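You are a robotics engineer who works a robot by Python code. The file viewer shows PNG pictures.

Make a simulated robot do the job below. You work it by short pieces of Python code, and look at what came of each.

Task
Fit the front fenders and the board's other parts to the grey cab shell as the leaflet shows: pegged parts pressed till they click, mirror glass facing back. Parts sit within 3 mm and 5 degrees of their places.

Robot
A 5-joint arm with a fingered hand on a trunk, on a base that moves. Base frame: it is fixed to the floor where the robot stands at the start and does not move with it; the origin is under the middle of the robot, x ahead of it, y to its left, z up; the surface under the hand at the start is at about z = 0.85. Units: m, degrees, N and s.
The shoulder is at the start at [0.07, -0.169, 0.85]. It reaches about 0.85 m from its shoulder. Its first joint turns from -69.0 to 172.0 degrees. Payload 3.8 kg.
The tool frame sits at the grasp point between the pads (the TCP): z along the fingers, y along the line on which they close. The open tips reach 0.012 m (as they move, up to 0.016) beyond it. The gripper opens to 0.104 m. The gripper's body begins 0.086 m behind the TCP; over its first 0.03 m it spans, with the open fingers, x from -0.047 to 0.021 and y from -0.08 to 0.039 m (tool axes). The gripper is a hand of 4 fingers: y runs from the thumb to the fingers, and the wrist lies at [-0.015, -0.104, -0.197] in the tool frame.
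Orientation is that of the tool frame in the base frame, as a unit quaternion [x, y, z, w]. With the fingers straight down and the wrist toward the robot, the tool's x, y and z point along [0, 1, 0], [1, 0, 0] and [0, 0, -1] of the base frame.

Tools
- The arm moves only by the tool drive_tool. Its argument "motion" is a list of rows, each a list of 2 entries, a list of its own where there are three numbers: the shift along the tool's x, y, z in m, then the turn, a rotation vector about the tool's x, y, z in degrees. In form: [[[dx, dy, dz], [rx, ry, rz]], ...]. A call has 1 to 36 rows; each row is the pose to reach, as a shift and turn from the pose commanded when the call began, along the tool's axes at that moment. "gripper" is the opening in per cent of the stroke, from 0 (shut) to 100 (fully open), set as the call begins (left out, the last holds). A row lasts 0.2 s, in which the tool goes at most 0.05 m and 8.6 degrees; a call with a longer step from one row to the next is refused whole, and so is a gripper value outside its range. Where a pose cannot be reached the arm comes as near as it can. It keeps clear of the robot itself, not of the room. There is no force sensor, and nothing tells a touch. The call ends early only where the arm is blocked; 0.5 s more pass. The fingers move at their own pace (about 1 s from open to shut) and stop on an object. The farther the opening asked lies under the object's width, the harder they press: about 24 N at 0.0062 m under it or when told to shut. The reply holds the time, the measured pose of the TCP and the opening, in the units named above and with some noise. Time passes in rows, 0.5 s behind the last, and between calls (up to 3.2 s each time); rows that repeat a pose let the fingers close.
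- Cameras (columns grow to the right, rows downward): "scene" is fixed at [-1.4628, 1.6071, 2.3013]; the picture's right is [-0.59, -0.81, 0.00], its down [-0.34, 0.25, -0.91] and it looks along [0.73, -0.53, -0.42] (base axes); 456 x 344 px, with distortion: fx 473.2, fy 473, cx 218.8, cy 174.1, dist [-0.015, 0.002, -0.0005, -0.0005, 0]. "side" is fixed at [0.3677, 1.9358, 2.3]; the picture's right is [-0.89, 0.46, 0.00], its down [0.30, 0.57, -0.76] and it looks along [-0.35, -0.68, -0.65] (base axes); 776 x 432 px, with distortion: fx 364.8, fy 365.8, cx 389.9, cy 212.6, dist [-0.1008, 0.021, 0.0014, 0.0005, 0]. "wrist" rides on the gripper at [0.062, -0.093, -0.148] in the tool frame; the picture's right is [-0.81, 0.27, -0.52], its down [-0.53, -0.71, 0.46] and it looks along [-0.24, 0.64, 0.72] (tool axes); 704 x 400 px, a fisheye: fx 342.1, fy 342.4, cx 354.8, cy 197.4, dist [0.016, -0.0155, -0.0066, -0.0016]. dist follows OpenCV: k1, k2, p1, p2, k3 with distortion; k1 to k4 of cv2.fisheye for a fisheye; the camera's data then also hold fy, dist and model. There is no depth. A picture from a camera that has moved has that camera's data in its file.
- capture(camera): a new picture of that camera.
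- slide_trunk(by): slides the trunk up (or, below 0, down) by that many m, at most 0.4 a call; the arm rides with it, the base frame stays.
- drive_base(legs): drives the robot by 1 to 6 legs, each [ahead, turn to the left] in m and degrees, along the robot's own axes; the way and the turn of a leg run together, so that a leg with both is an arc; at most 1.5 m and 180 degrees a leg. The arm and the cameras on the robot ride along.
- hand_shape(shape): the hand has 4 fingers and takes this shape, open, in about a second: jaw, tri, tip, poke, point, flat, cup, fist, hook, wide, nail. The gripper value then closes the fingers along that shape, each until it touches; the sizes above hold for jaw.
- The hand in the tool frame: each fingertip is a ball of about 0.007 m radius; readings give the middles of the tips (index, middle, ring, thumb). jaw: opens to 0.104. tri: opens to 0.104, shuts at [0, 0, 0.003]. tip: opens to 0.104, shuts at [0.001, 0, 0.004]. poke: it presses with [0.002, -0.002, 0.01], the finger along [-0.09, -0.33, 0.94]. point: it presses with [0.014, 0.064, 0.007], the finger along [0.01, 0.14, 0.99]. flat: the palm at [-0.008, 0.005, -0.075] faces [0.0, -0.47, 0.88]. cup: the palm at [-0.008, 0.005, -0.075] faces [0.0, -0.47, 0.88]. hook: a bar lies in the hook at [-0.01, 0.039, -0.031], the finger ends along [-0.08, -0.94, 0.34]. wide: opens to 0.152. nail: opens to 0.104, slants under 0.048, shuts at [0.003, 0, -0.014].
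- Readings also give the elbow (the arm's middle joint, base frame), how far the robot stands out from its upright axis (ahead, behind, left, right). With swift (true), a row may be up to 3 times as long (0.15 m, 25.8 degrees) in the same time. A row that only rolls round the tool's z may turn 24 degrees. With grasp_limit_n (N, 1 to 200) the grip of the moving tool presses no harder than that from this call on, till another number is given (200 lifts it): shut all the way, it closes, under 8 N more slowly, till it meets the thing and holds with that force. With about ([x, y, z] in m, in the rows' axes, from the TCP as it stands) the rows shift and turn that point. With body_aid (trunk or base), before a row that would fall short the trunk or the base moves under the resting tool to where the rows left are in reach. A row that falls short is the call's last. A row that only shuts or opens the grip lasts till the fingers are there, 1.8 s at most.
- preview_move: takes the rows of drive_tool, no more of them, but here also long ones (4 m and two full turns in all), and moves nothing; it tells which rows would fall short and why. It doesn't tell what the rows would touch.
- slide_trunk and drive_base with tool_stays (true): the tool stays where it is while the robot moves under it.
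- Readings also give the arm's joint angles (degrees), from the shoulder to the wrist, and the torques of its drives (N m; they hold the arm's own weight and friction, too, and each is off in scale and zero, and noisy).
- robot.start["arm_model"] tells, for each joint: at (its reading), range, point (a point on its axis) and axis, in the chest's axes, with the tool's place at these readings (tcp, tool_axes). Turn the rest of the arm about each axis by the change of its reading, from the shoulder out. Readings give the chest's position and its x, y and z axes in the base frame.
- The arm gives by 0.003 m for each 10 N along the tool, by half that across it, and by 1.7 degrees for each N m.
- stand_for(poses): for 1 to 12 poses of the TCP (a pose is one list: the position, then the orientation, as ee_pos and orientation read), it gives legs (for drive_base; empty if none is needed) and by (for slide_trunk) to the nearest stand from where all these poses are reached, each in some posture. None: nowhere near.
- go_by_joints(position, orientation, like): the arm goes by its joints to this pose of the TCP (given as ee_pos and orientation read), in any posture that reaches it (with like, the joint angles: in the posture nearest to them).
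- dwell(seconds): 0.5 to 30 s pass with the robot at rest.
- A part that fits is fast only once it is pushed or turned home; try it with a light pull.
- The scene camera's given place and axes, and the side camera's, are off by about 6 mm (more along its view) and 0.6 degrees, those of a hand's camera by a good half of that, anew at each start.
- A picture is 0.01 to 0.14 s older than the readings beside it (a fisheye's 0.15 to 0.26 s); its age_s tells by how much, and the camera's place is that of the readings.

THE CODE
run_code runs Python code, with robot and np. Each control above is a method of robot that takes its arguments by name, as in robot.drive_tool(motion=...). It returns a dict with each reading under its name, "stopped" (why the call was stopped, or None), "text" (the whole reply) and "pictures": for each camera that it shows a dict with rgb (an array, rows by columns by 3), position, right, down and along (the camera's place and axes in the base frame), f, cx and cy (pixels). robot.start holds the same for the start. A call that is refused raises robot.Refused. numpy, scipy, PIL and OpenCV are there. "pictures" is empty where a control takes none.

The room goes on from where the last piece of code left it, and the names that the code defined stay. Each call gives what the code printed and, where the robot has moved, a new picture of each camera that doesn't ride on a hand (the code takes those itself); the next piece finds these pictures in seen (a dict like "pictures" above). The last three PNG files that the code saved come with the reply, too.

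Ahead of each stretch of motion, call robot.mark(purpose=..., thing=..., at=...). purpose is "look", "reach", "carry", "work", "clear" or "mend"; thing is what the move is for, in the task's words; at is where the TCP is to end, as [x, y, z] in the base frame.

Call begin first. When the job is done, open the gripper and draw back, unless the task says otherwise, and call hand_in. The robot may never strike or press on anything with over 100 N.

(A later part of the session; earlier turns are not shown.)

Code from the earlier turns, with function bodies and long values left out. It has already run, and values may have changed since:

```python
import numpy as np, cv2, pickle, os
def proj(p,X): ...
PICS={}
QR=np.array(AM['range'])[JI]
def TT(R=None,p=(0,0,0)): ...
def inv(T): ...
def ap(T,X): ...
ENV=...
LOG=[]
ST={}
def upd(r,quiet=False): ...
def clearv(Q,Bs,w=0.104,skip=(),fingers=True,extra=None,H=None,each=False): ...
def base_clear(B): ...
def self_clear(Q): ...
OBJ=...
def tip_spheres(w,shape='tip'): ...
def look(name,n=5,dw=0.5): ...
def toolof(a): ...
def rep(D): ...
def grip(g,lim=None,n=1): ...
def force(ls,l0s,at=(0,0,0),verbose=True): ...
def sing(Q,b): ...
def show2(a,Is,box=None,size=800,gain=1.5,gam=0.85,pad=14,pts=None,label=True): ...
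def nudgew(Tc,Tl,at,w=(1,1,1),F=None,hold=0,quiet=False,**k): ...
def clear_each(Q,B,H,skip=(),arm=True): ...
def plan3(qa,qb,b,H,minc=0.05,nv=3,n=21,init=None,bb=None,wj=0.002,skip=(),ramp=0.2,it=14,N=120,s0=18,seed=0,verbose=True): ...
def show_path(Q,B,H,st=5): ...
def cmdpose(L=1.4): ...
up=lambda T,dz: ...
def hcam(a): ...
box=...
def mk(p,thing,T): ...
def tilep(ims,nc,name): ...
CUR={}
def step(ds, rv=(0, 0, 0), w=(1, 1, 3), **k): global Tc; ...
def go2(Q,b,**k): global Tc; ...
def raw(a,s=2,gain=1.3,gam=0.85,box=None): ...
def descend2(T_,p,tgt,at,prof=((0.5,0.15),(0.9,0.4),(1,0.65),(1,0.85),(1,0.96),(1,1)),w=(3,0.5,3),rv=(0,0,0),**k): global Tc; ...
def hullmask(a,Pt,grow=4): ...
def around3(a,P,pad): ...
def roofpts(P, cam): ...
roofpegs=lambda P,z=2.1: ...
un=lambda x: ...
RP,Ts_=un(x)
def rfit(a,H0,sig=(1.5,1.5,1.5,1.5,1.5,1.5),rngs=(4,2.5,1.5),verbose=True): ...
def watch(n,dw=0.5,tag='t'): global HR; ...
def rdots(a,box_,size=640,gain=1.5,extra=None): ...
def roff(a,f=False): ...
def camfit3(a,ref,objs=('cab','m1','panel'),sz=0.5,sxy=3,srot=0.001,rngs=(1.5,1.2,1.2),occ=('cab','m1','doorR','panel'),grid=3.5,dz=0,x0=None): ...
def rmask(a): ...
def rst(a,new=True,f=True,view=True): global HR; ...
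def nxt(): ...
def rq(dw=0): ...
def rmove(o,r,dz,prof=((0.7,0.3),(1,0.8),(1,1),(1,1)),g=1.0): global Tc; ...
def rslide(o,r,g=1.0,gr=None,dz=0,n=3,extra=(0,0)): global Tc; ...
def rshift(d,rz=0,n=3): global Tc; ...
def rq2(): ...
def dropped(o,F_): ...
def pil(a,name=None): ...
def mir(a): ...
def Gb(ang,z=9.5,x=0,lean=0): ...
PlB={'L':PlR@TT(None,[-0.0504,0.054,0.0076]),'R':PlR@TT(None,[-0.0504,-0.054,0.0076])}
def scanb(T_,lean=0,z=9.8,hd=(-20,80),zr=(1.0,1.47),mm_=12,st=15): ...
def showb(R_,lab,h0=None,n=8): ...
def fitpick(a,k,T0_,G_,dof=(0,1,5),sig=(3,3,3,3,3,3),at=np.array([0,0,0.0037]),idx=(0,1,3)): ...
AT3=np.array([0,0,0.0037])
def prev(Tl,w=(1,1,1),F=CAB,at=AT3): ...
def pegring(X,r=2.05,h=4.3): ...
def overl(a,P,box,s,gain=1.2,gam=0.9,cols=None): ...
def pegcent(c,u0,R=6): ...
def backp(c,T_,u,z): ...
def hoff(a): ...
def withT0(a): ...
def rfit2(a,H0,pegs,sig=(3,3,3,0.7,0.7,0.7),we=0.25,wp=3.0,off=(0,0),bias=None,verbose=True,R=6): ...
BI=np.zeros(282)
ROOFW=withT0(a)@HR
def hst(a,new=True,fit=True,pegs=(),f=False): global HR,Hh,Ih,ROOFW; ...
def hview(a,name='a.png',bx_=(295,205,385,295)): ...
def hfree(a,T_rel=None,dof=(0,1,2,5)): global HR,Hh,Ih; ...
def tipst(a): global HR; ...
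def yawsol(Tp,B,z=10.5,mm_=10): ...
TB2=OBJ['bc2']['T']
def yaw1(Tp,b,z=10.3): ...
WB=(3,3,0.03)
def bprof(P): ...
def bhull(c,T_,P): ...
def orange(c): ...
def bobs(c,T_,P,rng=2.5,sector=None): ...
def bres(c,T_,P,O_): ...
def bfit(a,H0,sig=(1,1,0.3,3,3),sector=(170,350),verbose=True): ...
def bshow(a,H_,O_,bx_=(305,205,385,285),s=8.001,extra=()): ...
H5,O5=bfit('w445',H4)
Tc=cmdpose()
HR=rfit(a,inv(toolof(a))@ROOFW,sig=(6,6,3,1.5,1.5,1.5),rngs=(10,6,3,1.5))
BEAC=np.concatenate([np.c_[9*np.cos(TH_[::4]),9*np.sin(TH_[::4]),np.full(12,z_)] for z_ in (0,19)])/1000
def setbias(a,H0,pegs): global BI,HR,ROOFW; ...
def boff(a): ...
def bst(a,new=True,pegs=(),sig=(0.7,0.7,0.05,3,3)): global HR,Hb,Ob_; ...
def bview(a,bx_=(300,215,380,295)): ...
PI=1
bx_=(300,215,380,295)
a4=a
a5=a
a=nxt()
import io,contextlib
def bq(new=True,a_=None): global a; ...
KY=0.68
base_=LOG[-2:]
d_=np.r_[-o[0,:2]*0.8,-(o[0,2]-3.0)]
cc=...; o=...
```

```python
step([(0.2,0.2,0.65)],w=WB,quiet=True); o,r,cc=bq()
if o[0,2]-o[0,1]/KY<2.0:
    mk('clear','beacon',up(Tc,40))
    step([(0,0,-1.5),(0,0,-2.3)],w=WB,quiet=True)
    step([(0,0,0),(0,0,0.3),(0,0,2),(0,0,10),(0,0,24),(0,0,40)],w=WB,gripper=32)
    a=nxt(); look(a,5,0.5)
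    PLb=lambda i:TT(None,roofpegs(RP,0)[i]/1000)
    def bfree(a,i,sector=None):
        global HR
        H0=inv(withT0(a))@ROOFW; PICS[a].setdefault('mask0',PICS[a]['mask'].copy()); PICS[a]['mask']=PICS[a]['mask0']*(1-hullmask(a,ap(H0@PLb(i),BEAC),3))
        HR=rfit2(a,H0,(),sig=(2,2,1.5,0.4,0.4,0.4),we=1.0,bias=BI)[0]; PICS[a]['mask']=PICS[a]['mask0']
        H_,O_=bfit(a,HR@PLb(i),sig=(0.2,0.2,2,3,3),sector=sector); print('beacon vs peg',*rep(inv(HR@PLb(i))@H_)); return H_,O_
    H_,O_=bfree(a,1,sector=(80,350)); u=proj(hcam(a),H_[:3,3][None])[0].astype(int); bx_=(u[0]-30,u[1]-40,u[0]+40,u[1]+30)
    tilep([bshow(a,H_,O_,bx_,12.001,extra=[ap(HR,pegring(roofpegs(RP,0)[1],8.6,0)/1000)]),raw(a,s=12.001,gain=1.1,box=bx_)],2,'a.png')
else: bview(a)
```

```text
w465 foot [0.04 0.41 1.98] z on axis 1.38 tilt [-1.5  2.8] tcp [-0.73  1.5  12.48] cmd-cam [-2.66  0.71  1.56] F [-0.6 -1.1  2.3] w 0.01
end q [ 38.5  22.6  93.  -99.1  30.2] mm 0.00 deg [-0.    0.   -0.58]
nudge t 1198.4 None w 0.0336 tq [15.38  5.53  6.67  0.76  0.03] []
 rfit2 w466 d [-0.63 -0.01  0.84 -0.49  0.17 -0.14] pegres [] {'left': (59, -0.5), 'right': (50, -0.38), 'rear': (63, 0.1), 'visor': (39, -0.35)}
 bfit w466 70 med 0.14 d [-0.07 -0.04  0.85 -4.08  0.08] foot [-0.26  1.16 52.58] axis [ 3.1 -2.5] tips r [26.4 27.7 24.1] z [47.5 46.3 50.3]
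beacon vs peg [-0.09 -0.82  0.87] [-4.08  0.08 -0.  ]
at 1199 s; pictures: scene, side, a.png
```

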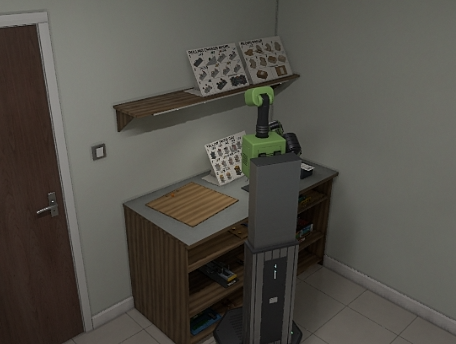

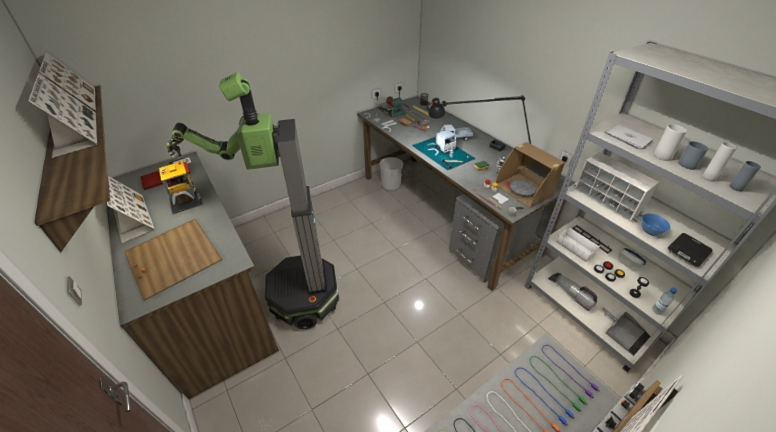

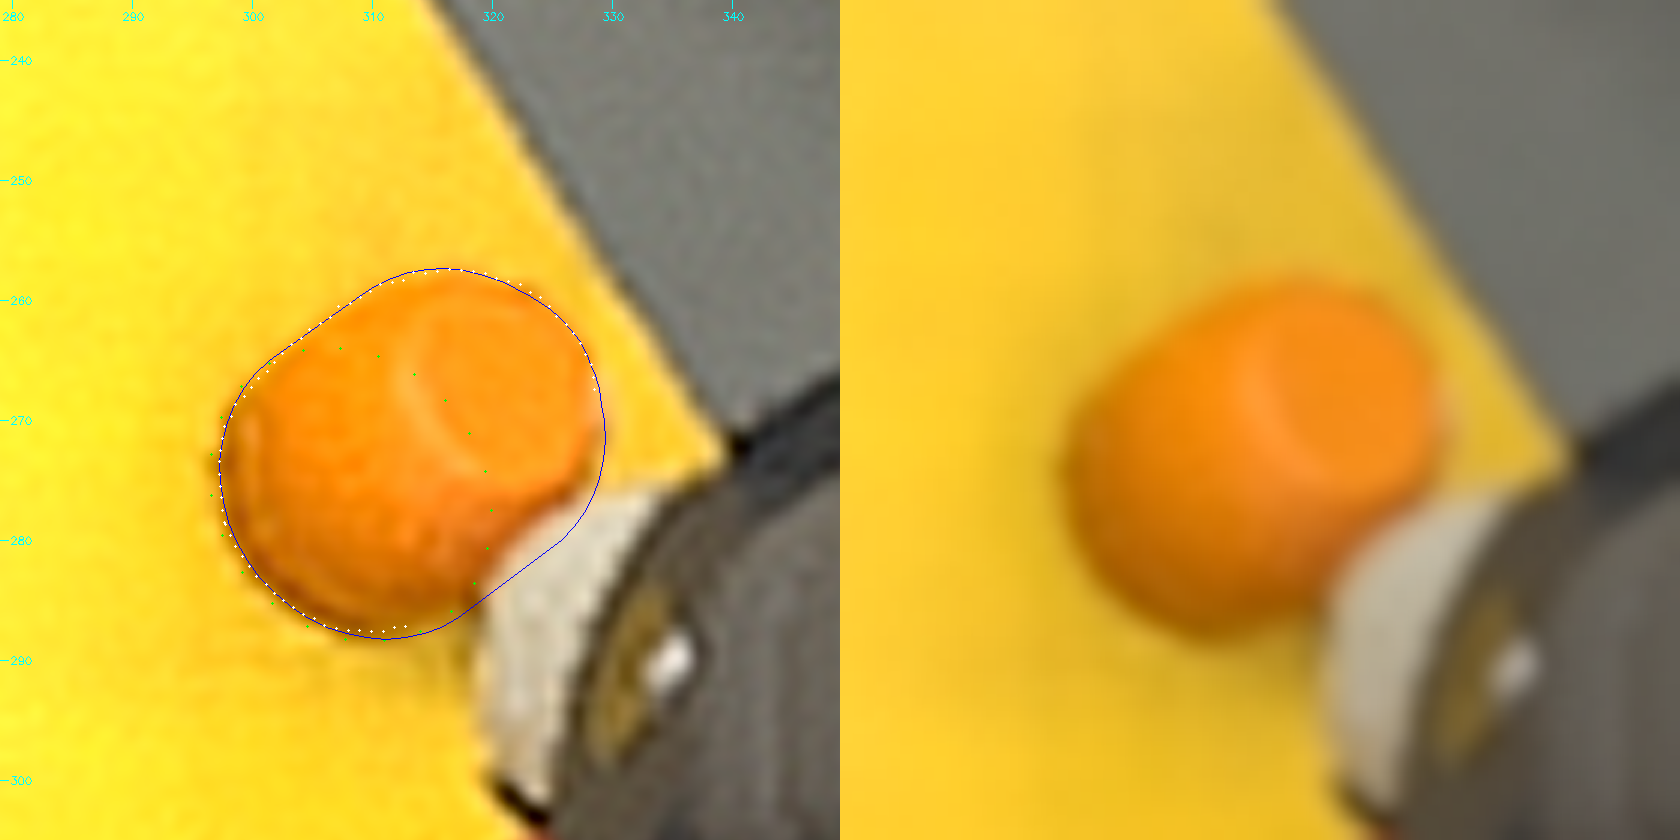

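```python
OBJ['bc1']['T']=PlB['R'].copy(); OBJ['bc1']['ver']=OBJ['bc1'].get('ver',0)+1; ENV['a_bc1']=box(np.array([0,0,0.0095]),np.array([0.009,0.009,0.0095]),F=PlB['R'])
b0=ST['bb'].copy(); xyn=b0[:2]
for z in (1.33,1.36,1.38,1.405):
    for hd in (46,50,54,58,62,66):
        b_=np.r_[xyn,hd,z]; S_=yaw1(TB2,b_)
        if len(S_): print(z,hd,'bc %.3f'%base_clear(b_[None])[0],[(r_[1:].round(0).tolist(),sing(r_[None,2:7],b_).round(3).tolist()) for r_ in S_])
for z in (1.36,1.38,1.405,1.43):
    for hd in (-19,-23,-27):
        b_=np.r_[xyn,hd,z]; print('L',z,hd,'bc %.3f'%base_clear(b_[None])[0],[[r_[1:].round(0).tolist() for r_ in yaw1(up(PlB['L'],dz),b_)] for dz in (0,42)])
print(QR,(ap(ENV['board'][0],TB2[:3,3])*1000).round(1))
```

```text
1.33 46 bc 0.055 [([252.0, 41.0, 28.0, 39.0, -53.0, 36.0, 27.0], [0.037])]
1.33 50 bc 0.055 [([246.0, 37.0, 32.0, 42.0, -56.0, 45.0, 30.0], [0.039])]
1.33 54 bc 0.055 [([240.0, 34.0, 36.0, 44.0, -60.0, 54.0, 32.0], [0.039])]
1.33 58 bc 0.045 [([232.0, 32.0, 39.0, 43.0, -64.0, 63.0, 31.0], [0.038])]
1.33 62 bc 0.036 [([222.0, 32.0, 43.0, 40.0, -68.0, 73.0, 28.0], [0.035])]
1.33 66 bc 0.029 [([212.0, 33.0, 45.0, 33.0, -70.0, 82.0, 21.0], [0.031])]
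1.36 46 bc 0.055 [([254.0, 45.0, 27.0, 27.0, -42.0, 33.0, 15.0], [0.022])]
1.36 50 bc 0.055 [([249.0, 40.0, 31.0, 32.0, -47.0, 41.0, 20.0], [0.029])]
1.36 54 bc 0.055 [([243.0, 36.0, 35.0, 35.0, -51.0, 50.0, 23.0], [0.032])]
1.36 58 bc 0.045 [([236.0, 33.0, 38.0, 36.0, -55.0, 59.0, 24.0], [0.032])]
1.36 62 bc 0.036 [([228.0, 32.0, 41.0, 34.0, -58.0, 69.0, 22.0], [0.029])]
1.36 66 bc 0.029 [([219.0, 32.0, 44.0, 28.0, -60.0, 78.0, 16.0], [0.025])]
1.38 50 bc 0.055 [([252.0, 44.0, 30.0, 20.0, -37.0, 37.0, 8.0], [0.014])]
1.38 54 bc 0.055 [([247.0, 39.0, 34.0, 26.0, -43.0, 46.0, 14.0], [0.022])]
1.38 58 bc 0.045 [([240.0, 35.0, 37.0, 29.0, -47.0, 56.0, 17.0], [0.024])]
1.38 62 bc 0.036 [([233.0, 33.0, 40.0, 28.0, -50.0, 65.0, 16.0], [0.023])]
1.38 66 bc 0.029 [([225.0, 33.0, 43.0, 23.0, -52.0, 73.0, 11.0], [0.02])]
L 1.36 -19 bc 0.045 [[[234.0, 36.0, 7.0, 105.0, -105.0, 10.0, 10.0]], []]
L 1.36 -23 bc 0.048 [[[239.0, 38.0, 2.0, 102.0, -103.0, 3.0, 12.0]], [[239.0, 43.0, 2.0, 102.0, -108.0, 3.0, 7.0]]]
L 1.36 -27 bc 0.051 [[], [[243.0, 44.0, -3.0, 99.0, -107.0, -3.0, 8.0]]]
L 1.38 -19 bc 0.045 [[[234.0, 34.0, 7.0, 104.0, -101.0, 10.0, 14.0]], [[234.0, 39.0, 8.0, 105.0, -108.0, 10.0, 7.0]]]
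L 1.38 -23 bc 0.048 [[[239.0, 36.0, 2.0, 101.0, -100.0, 3.0, 15.0]], [[239.0, 40.0, 2.0, 102.0, -106.0, 3.0, 9.0]]]
L 1.38 -27 bc 0.051 [[], [[243.0, 42.0, -3.0, 99.0, -104.0, -3.0, 11.0]]]
L 1.405 -19 bc 0.045 [[[234.0, 31.0, 7.0, 103.0, -97.0, 10.0, 18.0]], [[234.0, 36.0, 7.0, 105.0, -104.0, 10.0, 11.0]]]
L 1.405 -23 bc 0.048 [[[239.0, 33.0, 2.0, 100.0, -96.0, 3.0, 19.0]], [[239.0, 37.0, 2.0, 102.0, -102.0, 3.0, 13.0]]]
L 1.405 -27 bc 0.051 [[], []]
L 1.43 -19 bc 0.045 [[[235.0, 29.0, 7.0, 101.0, -93.0, 11.0, 22.0]], [[234.0, 33.0, 7.0, 104.0, -100.0, 10.0, 15.0]]]
L 1.43 -23 bc 0.048 [[[239.0, 31.0, 2.0, 98.0, -92.0, 3.0, 23.0]], [[239.0, 35.0, 2.0, 101.0, -98.0, 3.0, 17.0]]]
L 1.43 -27 bc 0.051 [[], []]
[[ -66.  170.]
 [ -23.  147.]
 [   2.  144.]
 [-115.  115.]
 [-172.  172.]] [162.   26.5   4. ]
at 1199 s; pictures: none, as the robot has not moved
```

```python
Hs=tip_spheres(0.034,'tri'); bB=np.r_[xyn,48,1.32]
Bs=np.array([np.r_[xyn,h_,b0[3]] for h_ in np.linspace(b0[2],50,22)]); Q_=np.tile(ST['q'],(22,1)); d_,p_=clear_each(Q_,Bs,Hs); print(d_.round(3),clearv(Q_,Bs,H=Hs,each=True),base_clear(Bs).min().round(3))
assert d_.min()>0.02
ANG=yaw1(TB2,bB)[0][1]; mk('reach','beacon',TB2@Gb(ANG,10.3))
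r_=upd(robot.drive_base(legs=[[0,48-ST['b'][2]]]),True); print(r_['stopped'],ST['b'])
Tc=cmdpose(); ST['bb']=ST['b'].copy(); b0=ST['bb'].copy(); bB=np.r_[b0[:3],1.32]
S_=yaw1(up(TB2,50),bB)[0]; qA=S_[2:7]; ANG=yaw1(TB2,bB)[0][1]
Qs=plan3(ST['q'],qA,b0,Hs,minc=0.06); show_path(Qs,b0,Hs,st=8); print(clearv(qA[None],bB[None],H=Hs,each=True))
assert clear_each(Qs,np.tile(b0,(41,1)),Hs)[0].min()>0.03
go2(Qs,b0,gripper=32)
r_=upd(robot.slide_trunk(by=bB[3]-ST['b'][3]),True); print(r_['stopped'],ST['b'])
Tc=cmdpose(); ST['bb']=ST['b'].copy()
a=nxt(); look(a,5,0.5); base_=LOG[-2:]
IB,p,r=fitpick(a,'bc2',TB2,Gb(ANG,10.3),dof=(0,1),sig=(5,5,3,3,3,3))
P_=TB2[:3,3]+[0,0,0.009]; b_=around3(a,P_,40)
tilep([show2(a,[IB],box=b_,size=800,gain=1.3),raw(a,s=800/(b_[2]-b_[0]),gain=1.3,box=b_)],2,'a.png')
```

```text
[0.028 0.032 0.028 0.027 0.032 0.047 0.06  0.089 0.119 0.147 0.138 0.13  0.123 0.117 0.113 0.11  0.108 0.107 0.108 0.109 0.112 0.116] {'c_rear': 0.0532, 'c_rpL': 0.0509, 'c_fpR': 0.0499, 'a_ws': 0.0533, 'a_m1': 0.0597, 'a_roof': 0.0441, 'a_roofb': 0.0296, 'a_horn': 0.0266, 'a_bc1': 0.0281} 0.045
None [ 0.1785  0.1744 47.9953  1.4052]
plan cost 0.33 len 0.23 (direct 0.22) minclear 0.105 mid 0.120 margin 16 self 0.086
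[[ 38.     23.     93.    -99.     30.      0.858   0.39    1.15    0.113]
 [ 38.     25.     86.    -95.     32.      0.884   0.367   1.118   0.121]
 [ 38.     27.     78.    -89.     34.      0.91    0.344   1.088   0.138]
 [ 38.     29.     70.    -83.     37.      0.937   0.32    1.059   0.14 ]
 [ 38.     30.     61.    -75.     40.      0.961   0.295   1.031   0.12 ]
 [ 39.     32.     53.    -68.     43.      0.98    0.269   1.006   0.105]]
len 0.23 {} self 0.086 margin 16
{'board': 0.0538, 'p_bc2': 0.037}
rows 7 t 1203.8 None q [ 39.   32.   52.9 -68.   43.1] w 0.0336 tq [14.76  8.34  8.08  0.77  0.03] err [0.31 0.55 0.66] []
None [ 0.1787  0.1739 47.9872  1.3199]
w467 score 131 moved [0.14 1.66 0.  ] [0. 0. 0.] | tcp [ 0.5 -2.  60.2] deg [-0.1   0.16 -3.45] tips [[26.7, -3.7, 59.3], [18.7, -20.5, 59.2], [-22.0, 9.0, 60.7]]
at 1206 s; pictures: scene, side, a.png
```

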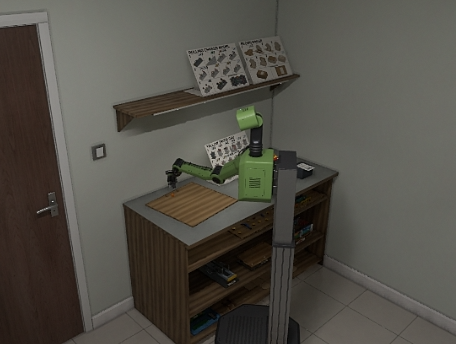

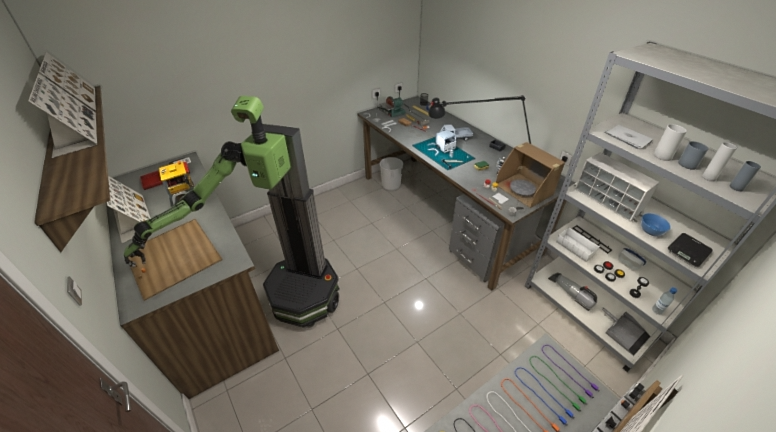

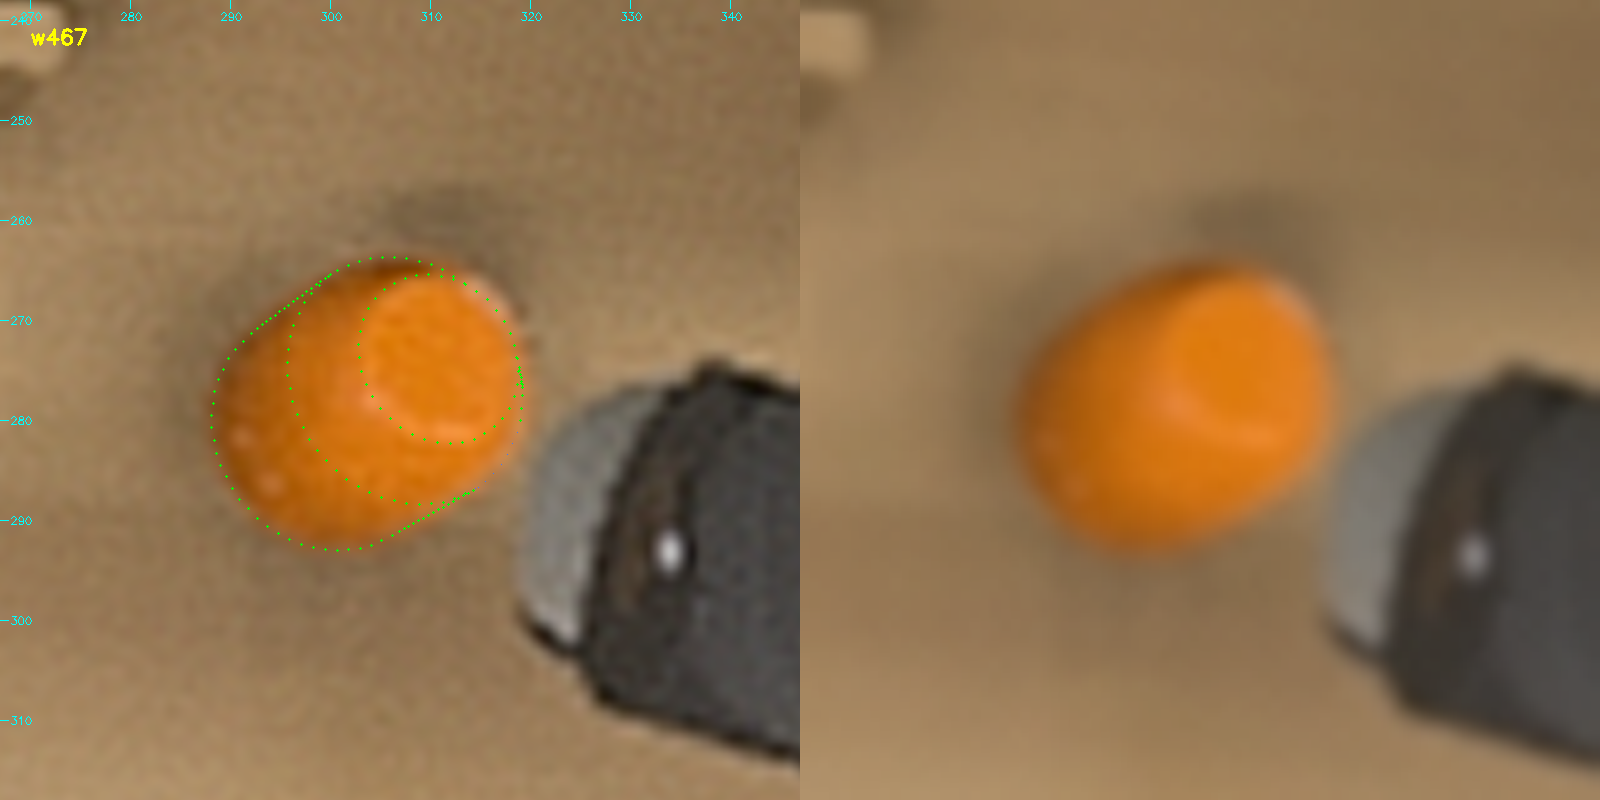

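```python
descend2(IB['T'],p,(-1.1,0.2,10.0),AT3,prof=((0.5,0.2),(0.9,0.5),(1,0.75),(1,0.92),(1,1)),w=WB,rv=(-r[0],-r[1],0))
a=nxt(); look(a,5,0.5); a0=a
IB,p,r=fitpick(a,'bc2',IB['T'],Gb(ANG,10.3),dof=(0,1),sig=(3,3,3,3,3,3))
Hb,Ob_=bfit(a,inv(withT0(a))@IB['T'],sig=(2,2,0.01,0.01,0.01),sector=None); ims=[bshow(a,Hb,Ob_)]
if np.hypot(p[0]+1.1,p[1]-0.2)<2.0 and 8.7<p[2]<11.2:
    r_=grip(6,lim=14,n=2)
    if 0.008<ST['r']['gripper_width']<0.019:
        ENV.pop('p_bc2',None); mk('carry','beacon',PlB['L']@Gb(232,10.3))
        Tc=nudgew(Tc,[up(Tc,z) for z in (3,10,22,35)],AT3,w=WB,F=IB['T'])
    a=nxt(); look(a,5,0.5); Hb,Ob_=bfit(a,Hb); print(PICS[a]['r']['fingertips'],PICS[a]['r']['gripper_width']); ims+=[bshow(a,Hb,Ob_),raw(a,s=8.001,gain=1.4,box=(305,205,385,285))]
tilep(ims,3,'a.png')
```

```text
end q [ 38.3  30.2  44.7 -57.4  41.1] mm 0.00 deg [0.   0.   3.76]
nudge t 1208.0 None w 0.0336 tq [14.24  8.03  7.3   0.71  0.06] []
w468 score 97 moved [ 1.51 -1.84  0.  ] [0. 0. 0.] | tcp [-1.3  0.5 11.2] deg [-0.07 -0.05 -0.12] tips [[25.0, 0.3, 10.4], [17.9, -16.9, 10.2], [-24.4, 10.1, 11.6]]
 bfit w468 118 med 0.22 d [ 0.25 -0.46  0.    0.    0.  ] foot [-0.35  1.77 14.89] axis [-0.   0.1] tips r [24.8 24.2 26.8] z [10.4 10.2 11.5]
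grip t 1210.0 w 0.0121 tips [0.0093, 0.0124, 0.0039] [-0.0004, -0.0116, 0.002] None
end q [ 38.   31.4  52.  -65.4  43. ] mm 0.00 deg [-0.   -0.   -2.53]
nudge t 1211.3 None w 0.0123 tq [14.79  8.77  7.35  0.73  0.04] []
 bfit w469 57 med 0.18 d [ 1.19 -1.18  0.07  1.63  1.15] foot [-0.79  2.99 14.81] axis [-1.1  1.7] tips r [13.7 11.8 15. ] z [11.  12.3 12.3]
[[0.0093, 0.0124, 0.0039], [-0.0104, 0.0106, 0.0029], [-0.0256, -0.0039, -0.066], [-0.0004, -0.0116, 0.002]] 0.0123
at 1212 s; pictures: scene, side, a.png
```

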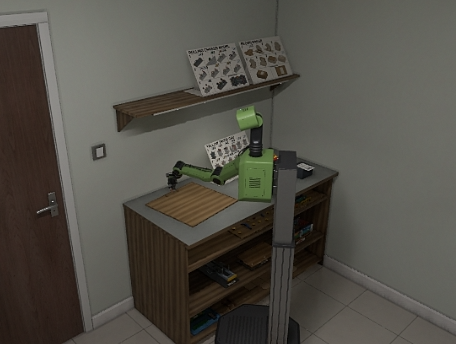

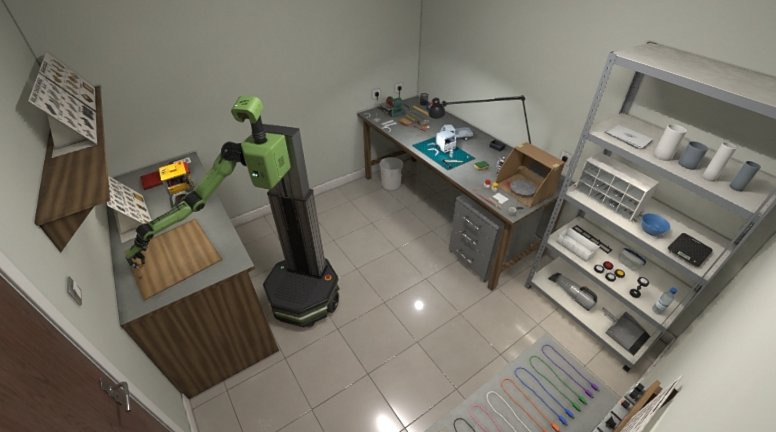

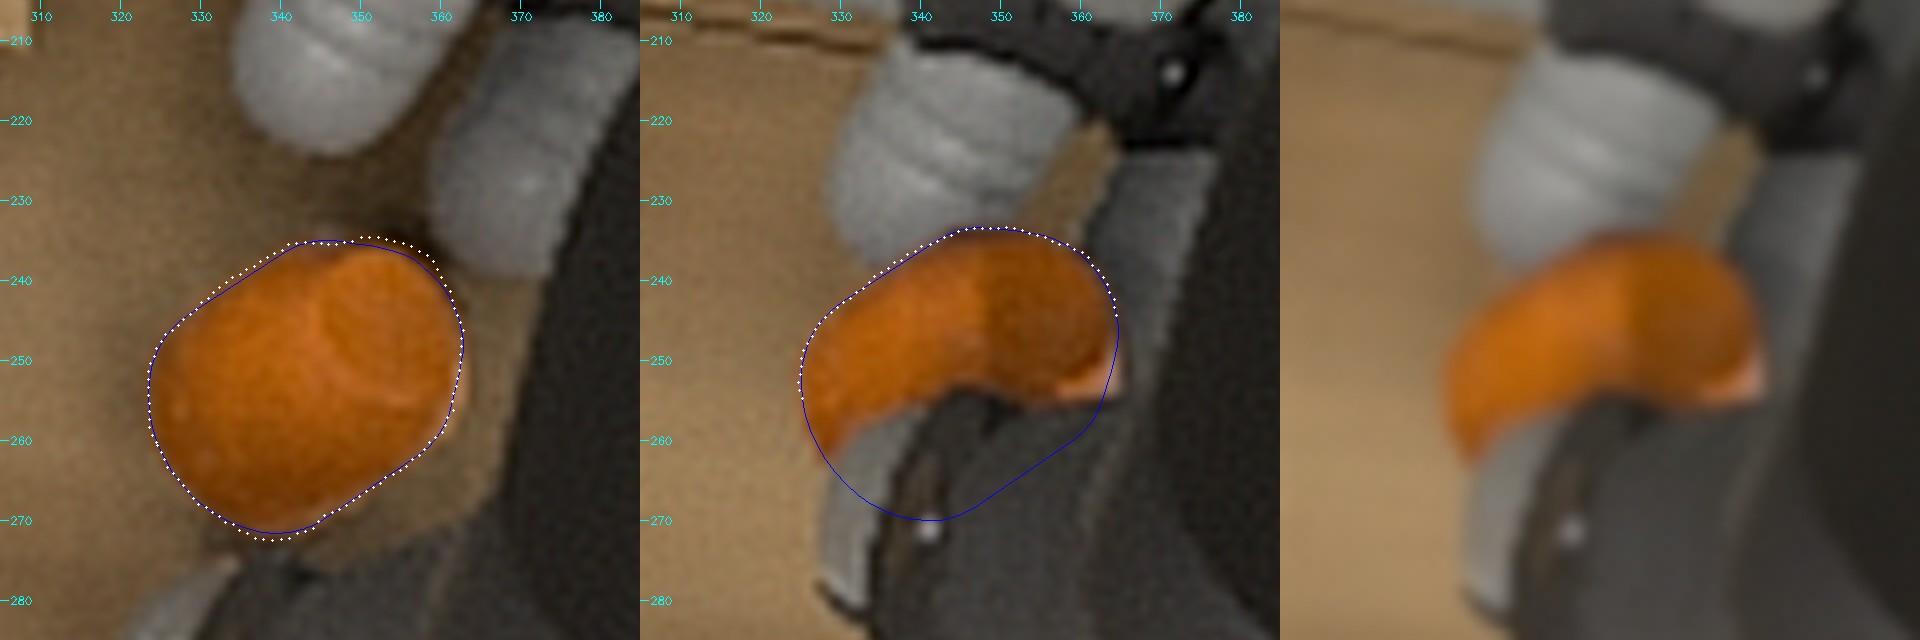

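```python
b0=ST['bb'].copy(); bP=np.r_[b0[:2],-17,1.44]
Hs=np.r_[tip_spheres(0.014,'tri'),[[*ap(Hb,np.array([0,0,0.009])),0.0105]]]
S_=yaw1(up(PlB['L'],45),bP)[0]; qA=S_[2:7]; ANG=S_[1]; print(S_.round(0),self_clear(qA[None]))
Bs=np.array([np.r_[b0[:3],z_] for z_ in np.linspace(b0[3],1.44,4)]+[np.r_[b0[:2],h_,1.44] for h_ in np.linspace(b0[2],bP[2]-2,22)]); Q_=np.tile(qA,(len(Bs),1)); d_,p_=clear_each(Q_,Bs,Hs); print(d_.round(3),p_[0].round(3),clearv(Q_,Bs,H=Hs,each=True),base_clear(Bs).min().round(3))
Qs=plan3(ST['q'],qA,b0,Hs,minc=0.06); show_path(Qs,b0,Hs,st=8)
assert d_.min()>0.022 and clear_each(Qs,np.tile(b0,(41,1)),Hs)[0].min()>0.025
n0=len(LOG); go2(Qs,b0)
r_=upd(robot.slide_trunk(by=bP[3]-ST['b'][3]),True); print(r_['stopped'],ST['b'])
r_=upd(robot.drive_base(legs=[[0,bP[2]-ST['b'][2]]]),True); print(r_['stopped'],ST['b'])
Tc=cmdpose(); ST['bb']=ST['b'].copy()
a=nxt(); look(a,5,0.5); base_=LOG[-2:]
Hb,Ob_=bfit(a,Hb); print([np.hypot(*(ap(inv(Hb),np.array(l['fingertips'])[[0,1,3]])*1000)[:,:2].T).round(1).tolist() for l in LOG[n0:] if 'fingertips' in l])
PICS[a]['mask0']=PICS[a]['mask'].copy()
HR=rfit(a,inv(toolof(a))@ROOFW,sig=(6,6,3,1.5,1.5,1.5),rngs=(10,6,3,1.5))
c=hcam(a); X,_,_,_=roofpts(RP,ap(inv(HR),c['position'])*1000); print('cam',(ap(inv(HR),c['position'])*1000).round(0))
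tilep([overl(a,[ap(HR,X/1000),ap(HR,np.concatenate([pegring(p_) for p_ in roofpegs(RP,0)])/1000)],(150,60,560,400),3.501,gain=1.0)],1,'a.png')
```

```text
[   0.  232.   31.   10.  105. -100.   14.   15.] [0.0491]
[0.144 0.184 0.194 0.171 0.171 0.165 0.16  0.157 0.155 0.154 0.155 0.157 0.16  0.165 0.171 0.179 0.188 0.177 0.147 0.121 0.097 0.073 0.055 0.043 0.042 0.042] [0.749 0.456 1.034] {'c_fpL': 0.0485, 'a_ws': 0.0514, 'a_roof': 0.0422, 'a_roofb': 0.0437} 0.045
plan cost 0.49 len 0.33 (direct 0.32) minclear 0.032 mid 0.081 margin 15 self 0.049
[[  38.      32.      52.     -65.      43.       0.978    0.269    0.905    0.032]
 [  36.      29.      67.     -76.      36.       0.948    0.314    0.954    0.081]
 [  34.      25.      78.     -84.      31.       0.899    0.355    0.971    0.098]
 [  32.      21.      88.     -90.      26.       0.849    0.392    0.986    0.113]
 [  31.      16.      97.     -95.      20.       0.802    0.424    1.009    0.136]
 [  31.      10.     105.    -100.      14.       0.749    0.456    1.034    0.144]]
len 0.33 {'bench': 0.0382, 'board': 0.0316} self 0.049 margin 15
rows 10 t 1214.2 None q [ 30.8  10.2 104.9 -99.8  14.3] w 0.0112 tq [13.89  1.85  6.6   0.83  0.1 ] err [-2.3   0.81  1.83] []
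None [ 0.1791  0.1753 47.9872  1.4398]
None [  0.1774   0.1742 -16.9473   1.4395]
 bfit w470 56 med 0.16 d [ 0.42  0.09  0.02 -2.91  5.72] foot [-1.48  2.54 14.73] axis [3.7 6. ] tips r [11.3 10.6 15.4] z [12.8 12.8 11.2]
[[11.6, 10.6, 15.4], [12.9, 10.6, 15.4], [11.3, 10.6, 15.4], [11.3, 10.6, 15.4]]
 rfit w470 197 med 0.48 pegs [0] [-1.2   0.08] d [-0.4  -1.81  2.19 -0.13  0.15  0.45] sd [0.09 0.26 0.34 0.3  0.22 0.1 ]
cam [-90. 159. 213.]
at 1220 s; pictures: scene, side, a.png
```

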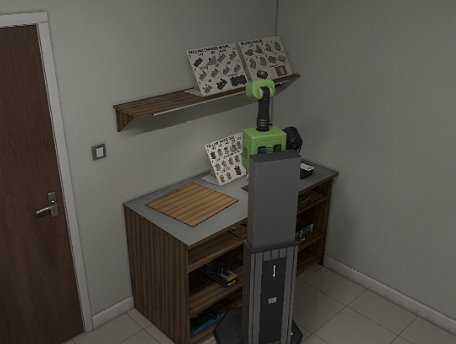

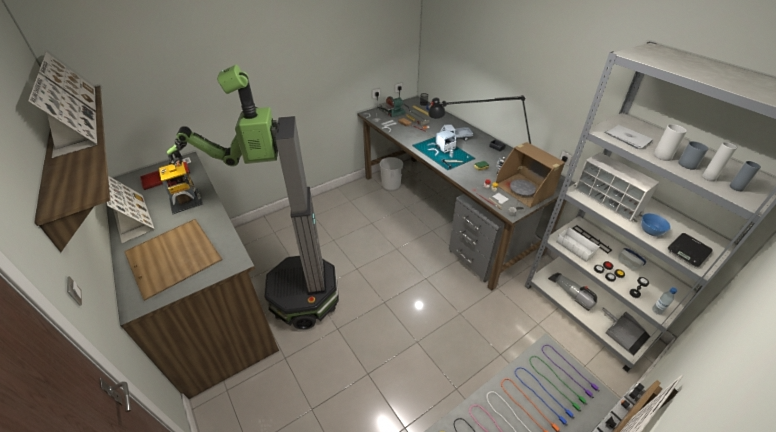

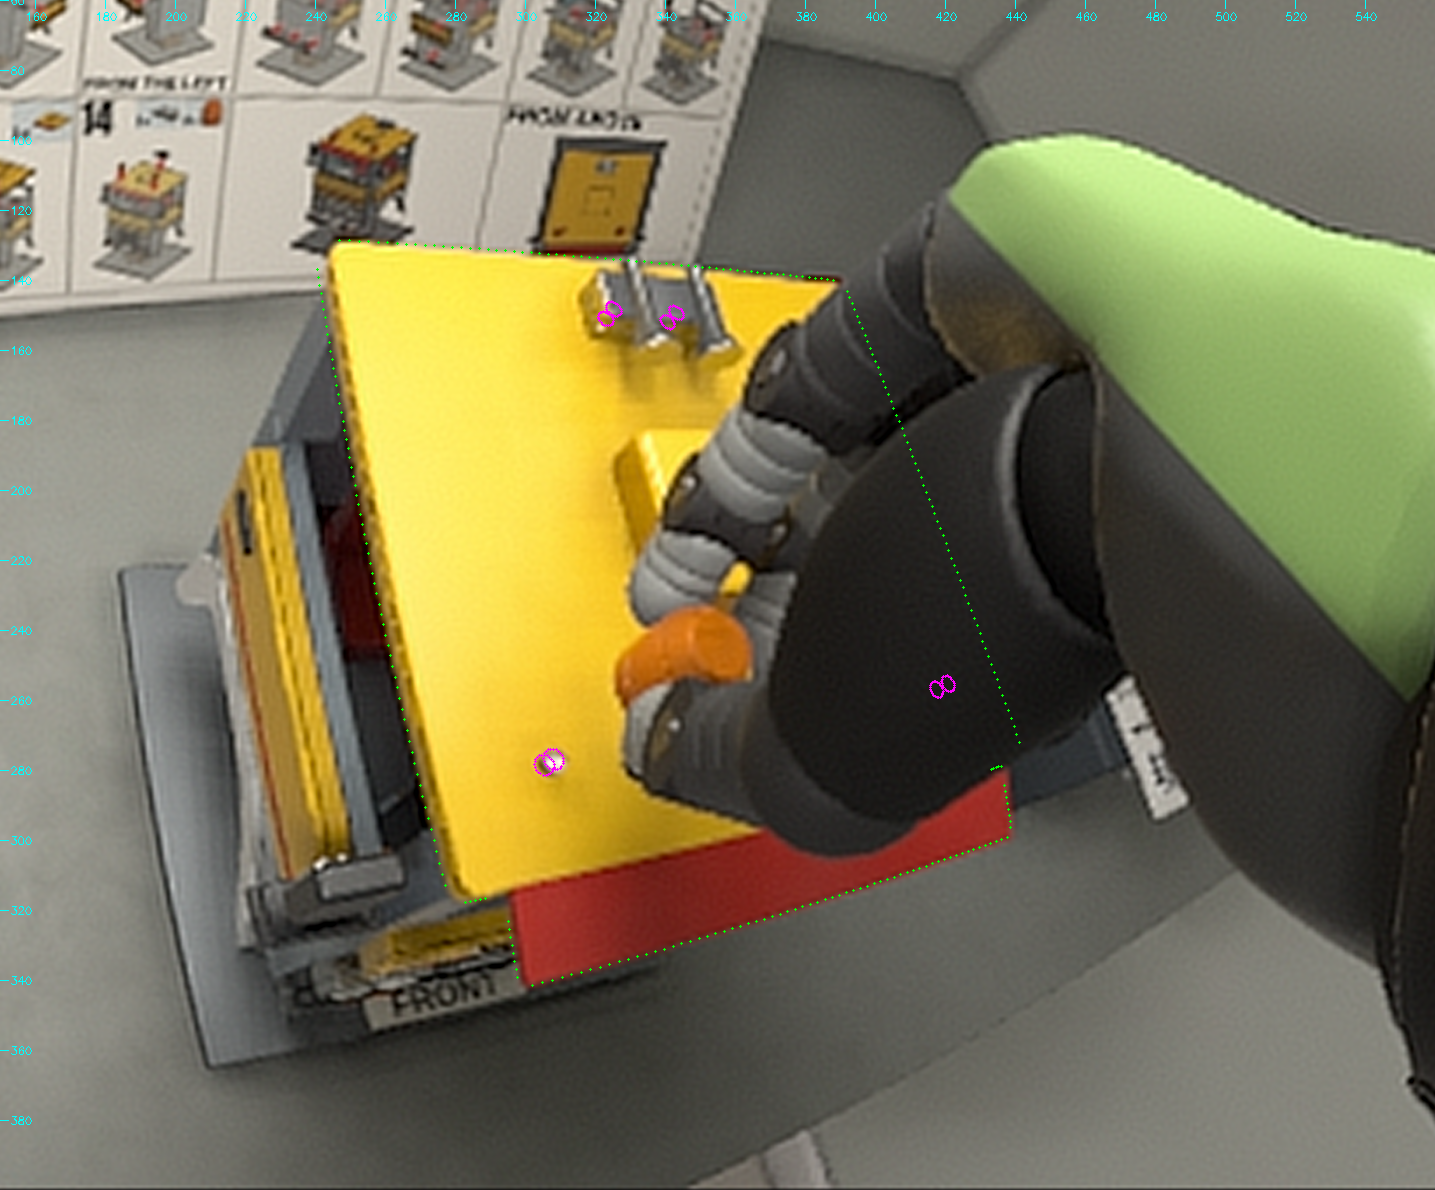

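```python
for v in ('w445','w446','w447','w455','w456','w469',a): print(v,(np.array(PICS[v]['r']['fingertips'])[[0,1,3]]*1000).round(1).tolist(),PICS[v]['r']['gripper_width'])
bx_=(315,215,375,275); H446,O446=bfit('w446',H5)
ims=[]
for v in ('w446','w469',a):
    ft=np.array(PICS[v]['r']['fingertips'])[[0,1,3]]; ims.append(overl(v,[ft],bx_,10.6,gain=1.2))
ims+=[bshow('w446',H446,O446,bx_,10.6),raw(a,s=10.6,gain=1.3,box=bx_),bshow(a,Hb,Ob_,bx_,10.6)]
tilep(ims,3,'a.png')
```

```text
w445 [[8.6, 11.6, 3.2], [-8.5, 12.6, 2.6], [0.0, -12.8, 2.1]] 0.0129
w446 [[8.4, 12.1, 3.8], [-9.4, 11.6, 3.3], [0.2, -12.1, 1.8]] 0.0124
w447 [[8.3, 11.0, 3.6], [-8.1, 12.3, 4.4], [-0.7, -13.4, 1.3]] 0.0123
w455 [[9.8, 11.3, 3.5], [-8.8, 11.7, 3.1], [-0.1, -11.9, 1.8]] 0.0112
w456 [[9.8, 11.3, 3.5], [-8.8, 11.7, 3.1], [-0.1, -11.9, 1.8]] 0.0112
w469 [[9.3, 12.4, 3.9], [-10.4, 10.6, 2.9], [-0.4, -11.6, 2.0]] 0.0123
w470 [[7.8, 11.2, 3.3], [-8.5, 11.0, 2.3], [-0.4, -11.6, 2.0]] 0.0121
 bfit w446 57 med 0.19 d [0.21 0.09 0.01 1.32 0.73] foot [-0.32  1.27 14.22] axis [0.9 1.8] tips r [13.5 13.6 13.8] z [10.9 11.1 12. ]
at 1220 s; pictures: a.png
```

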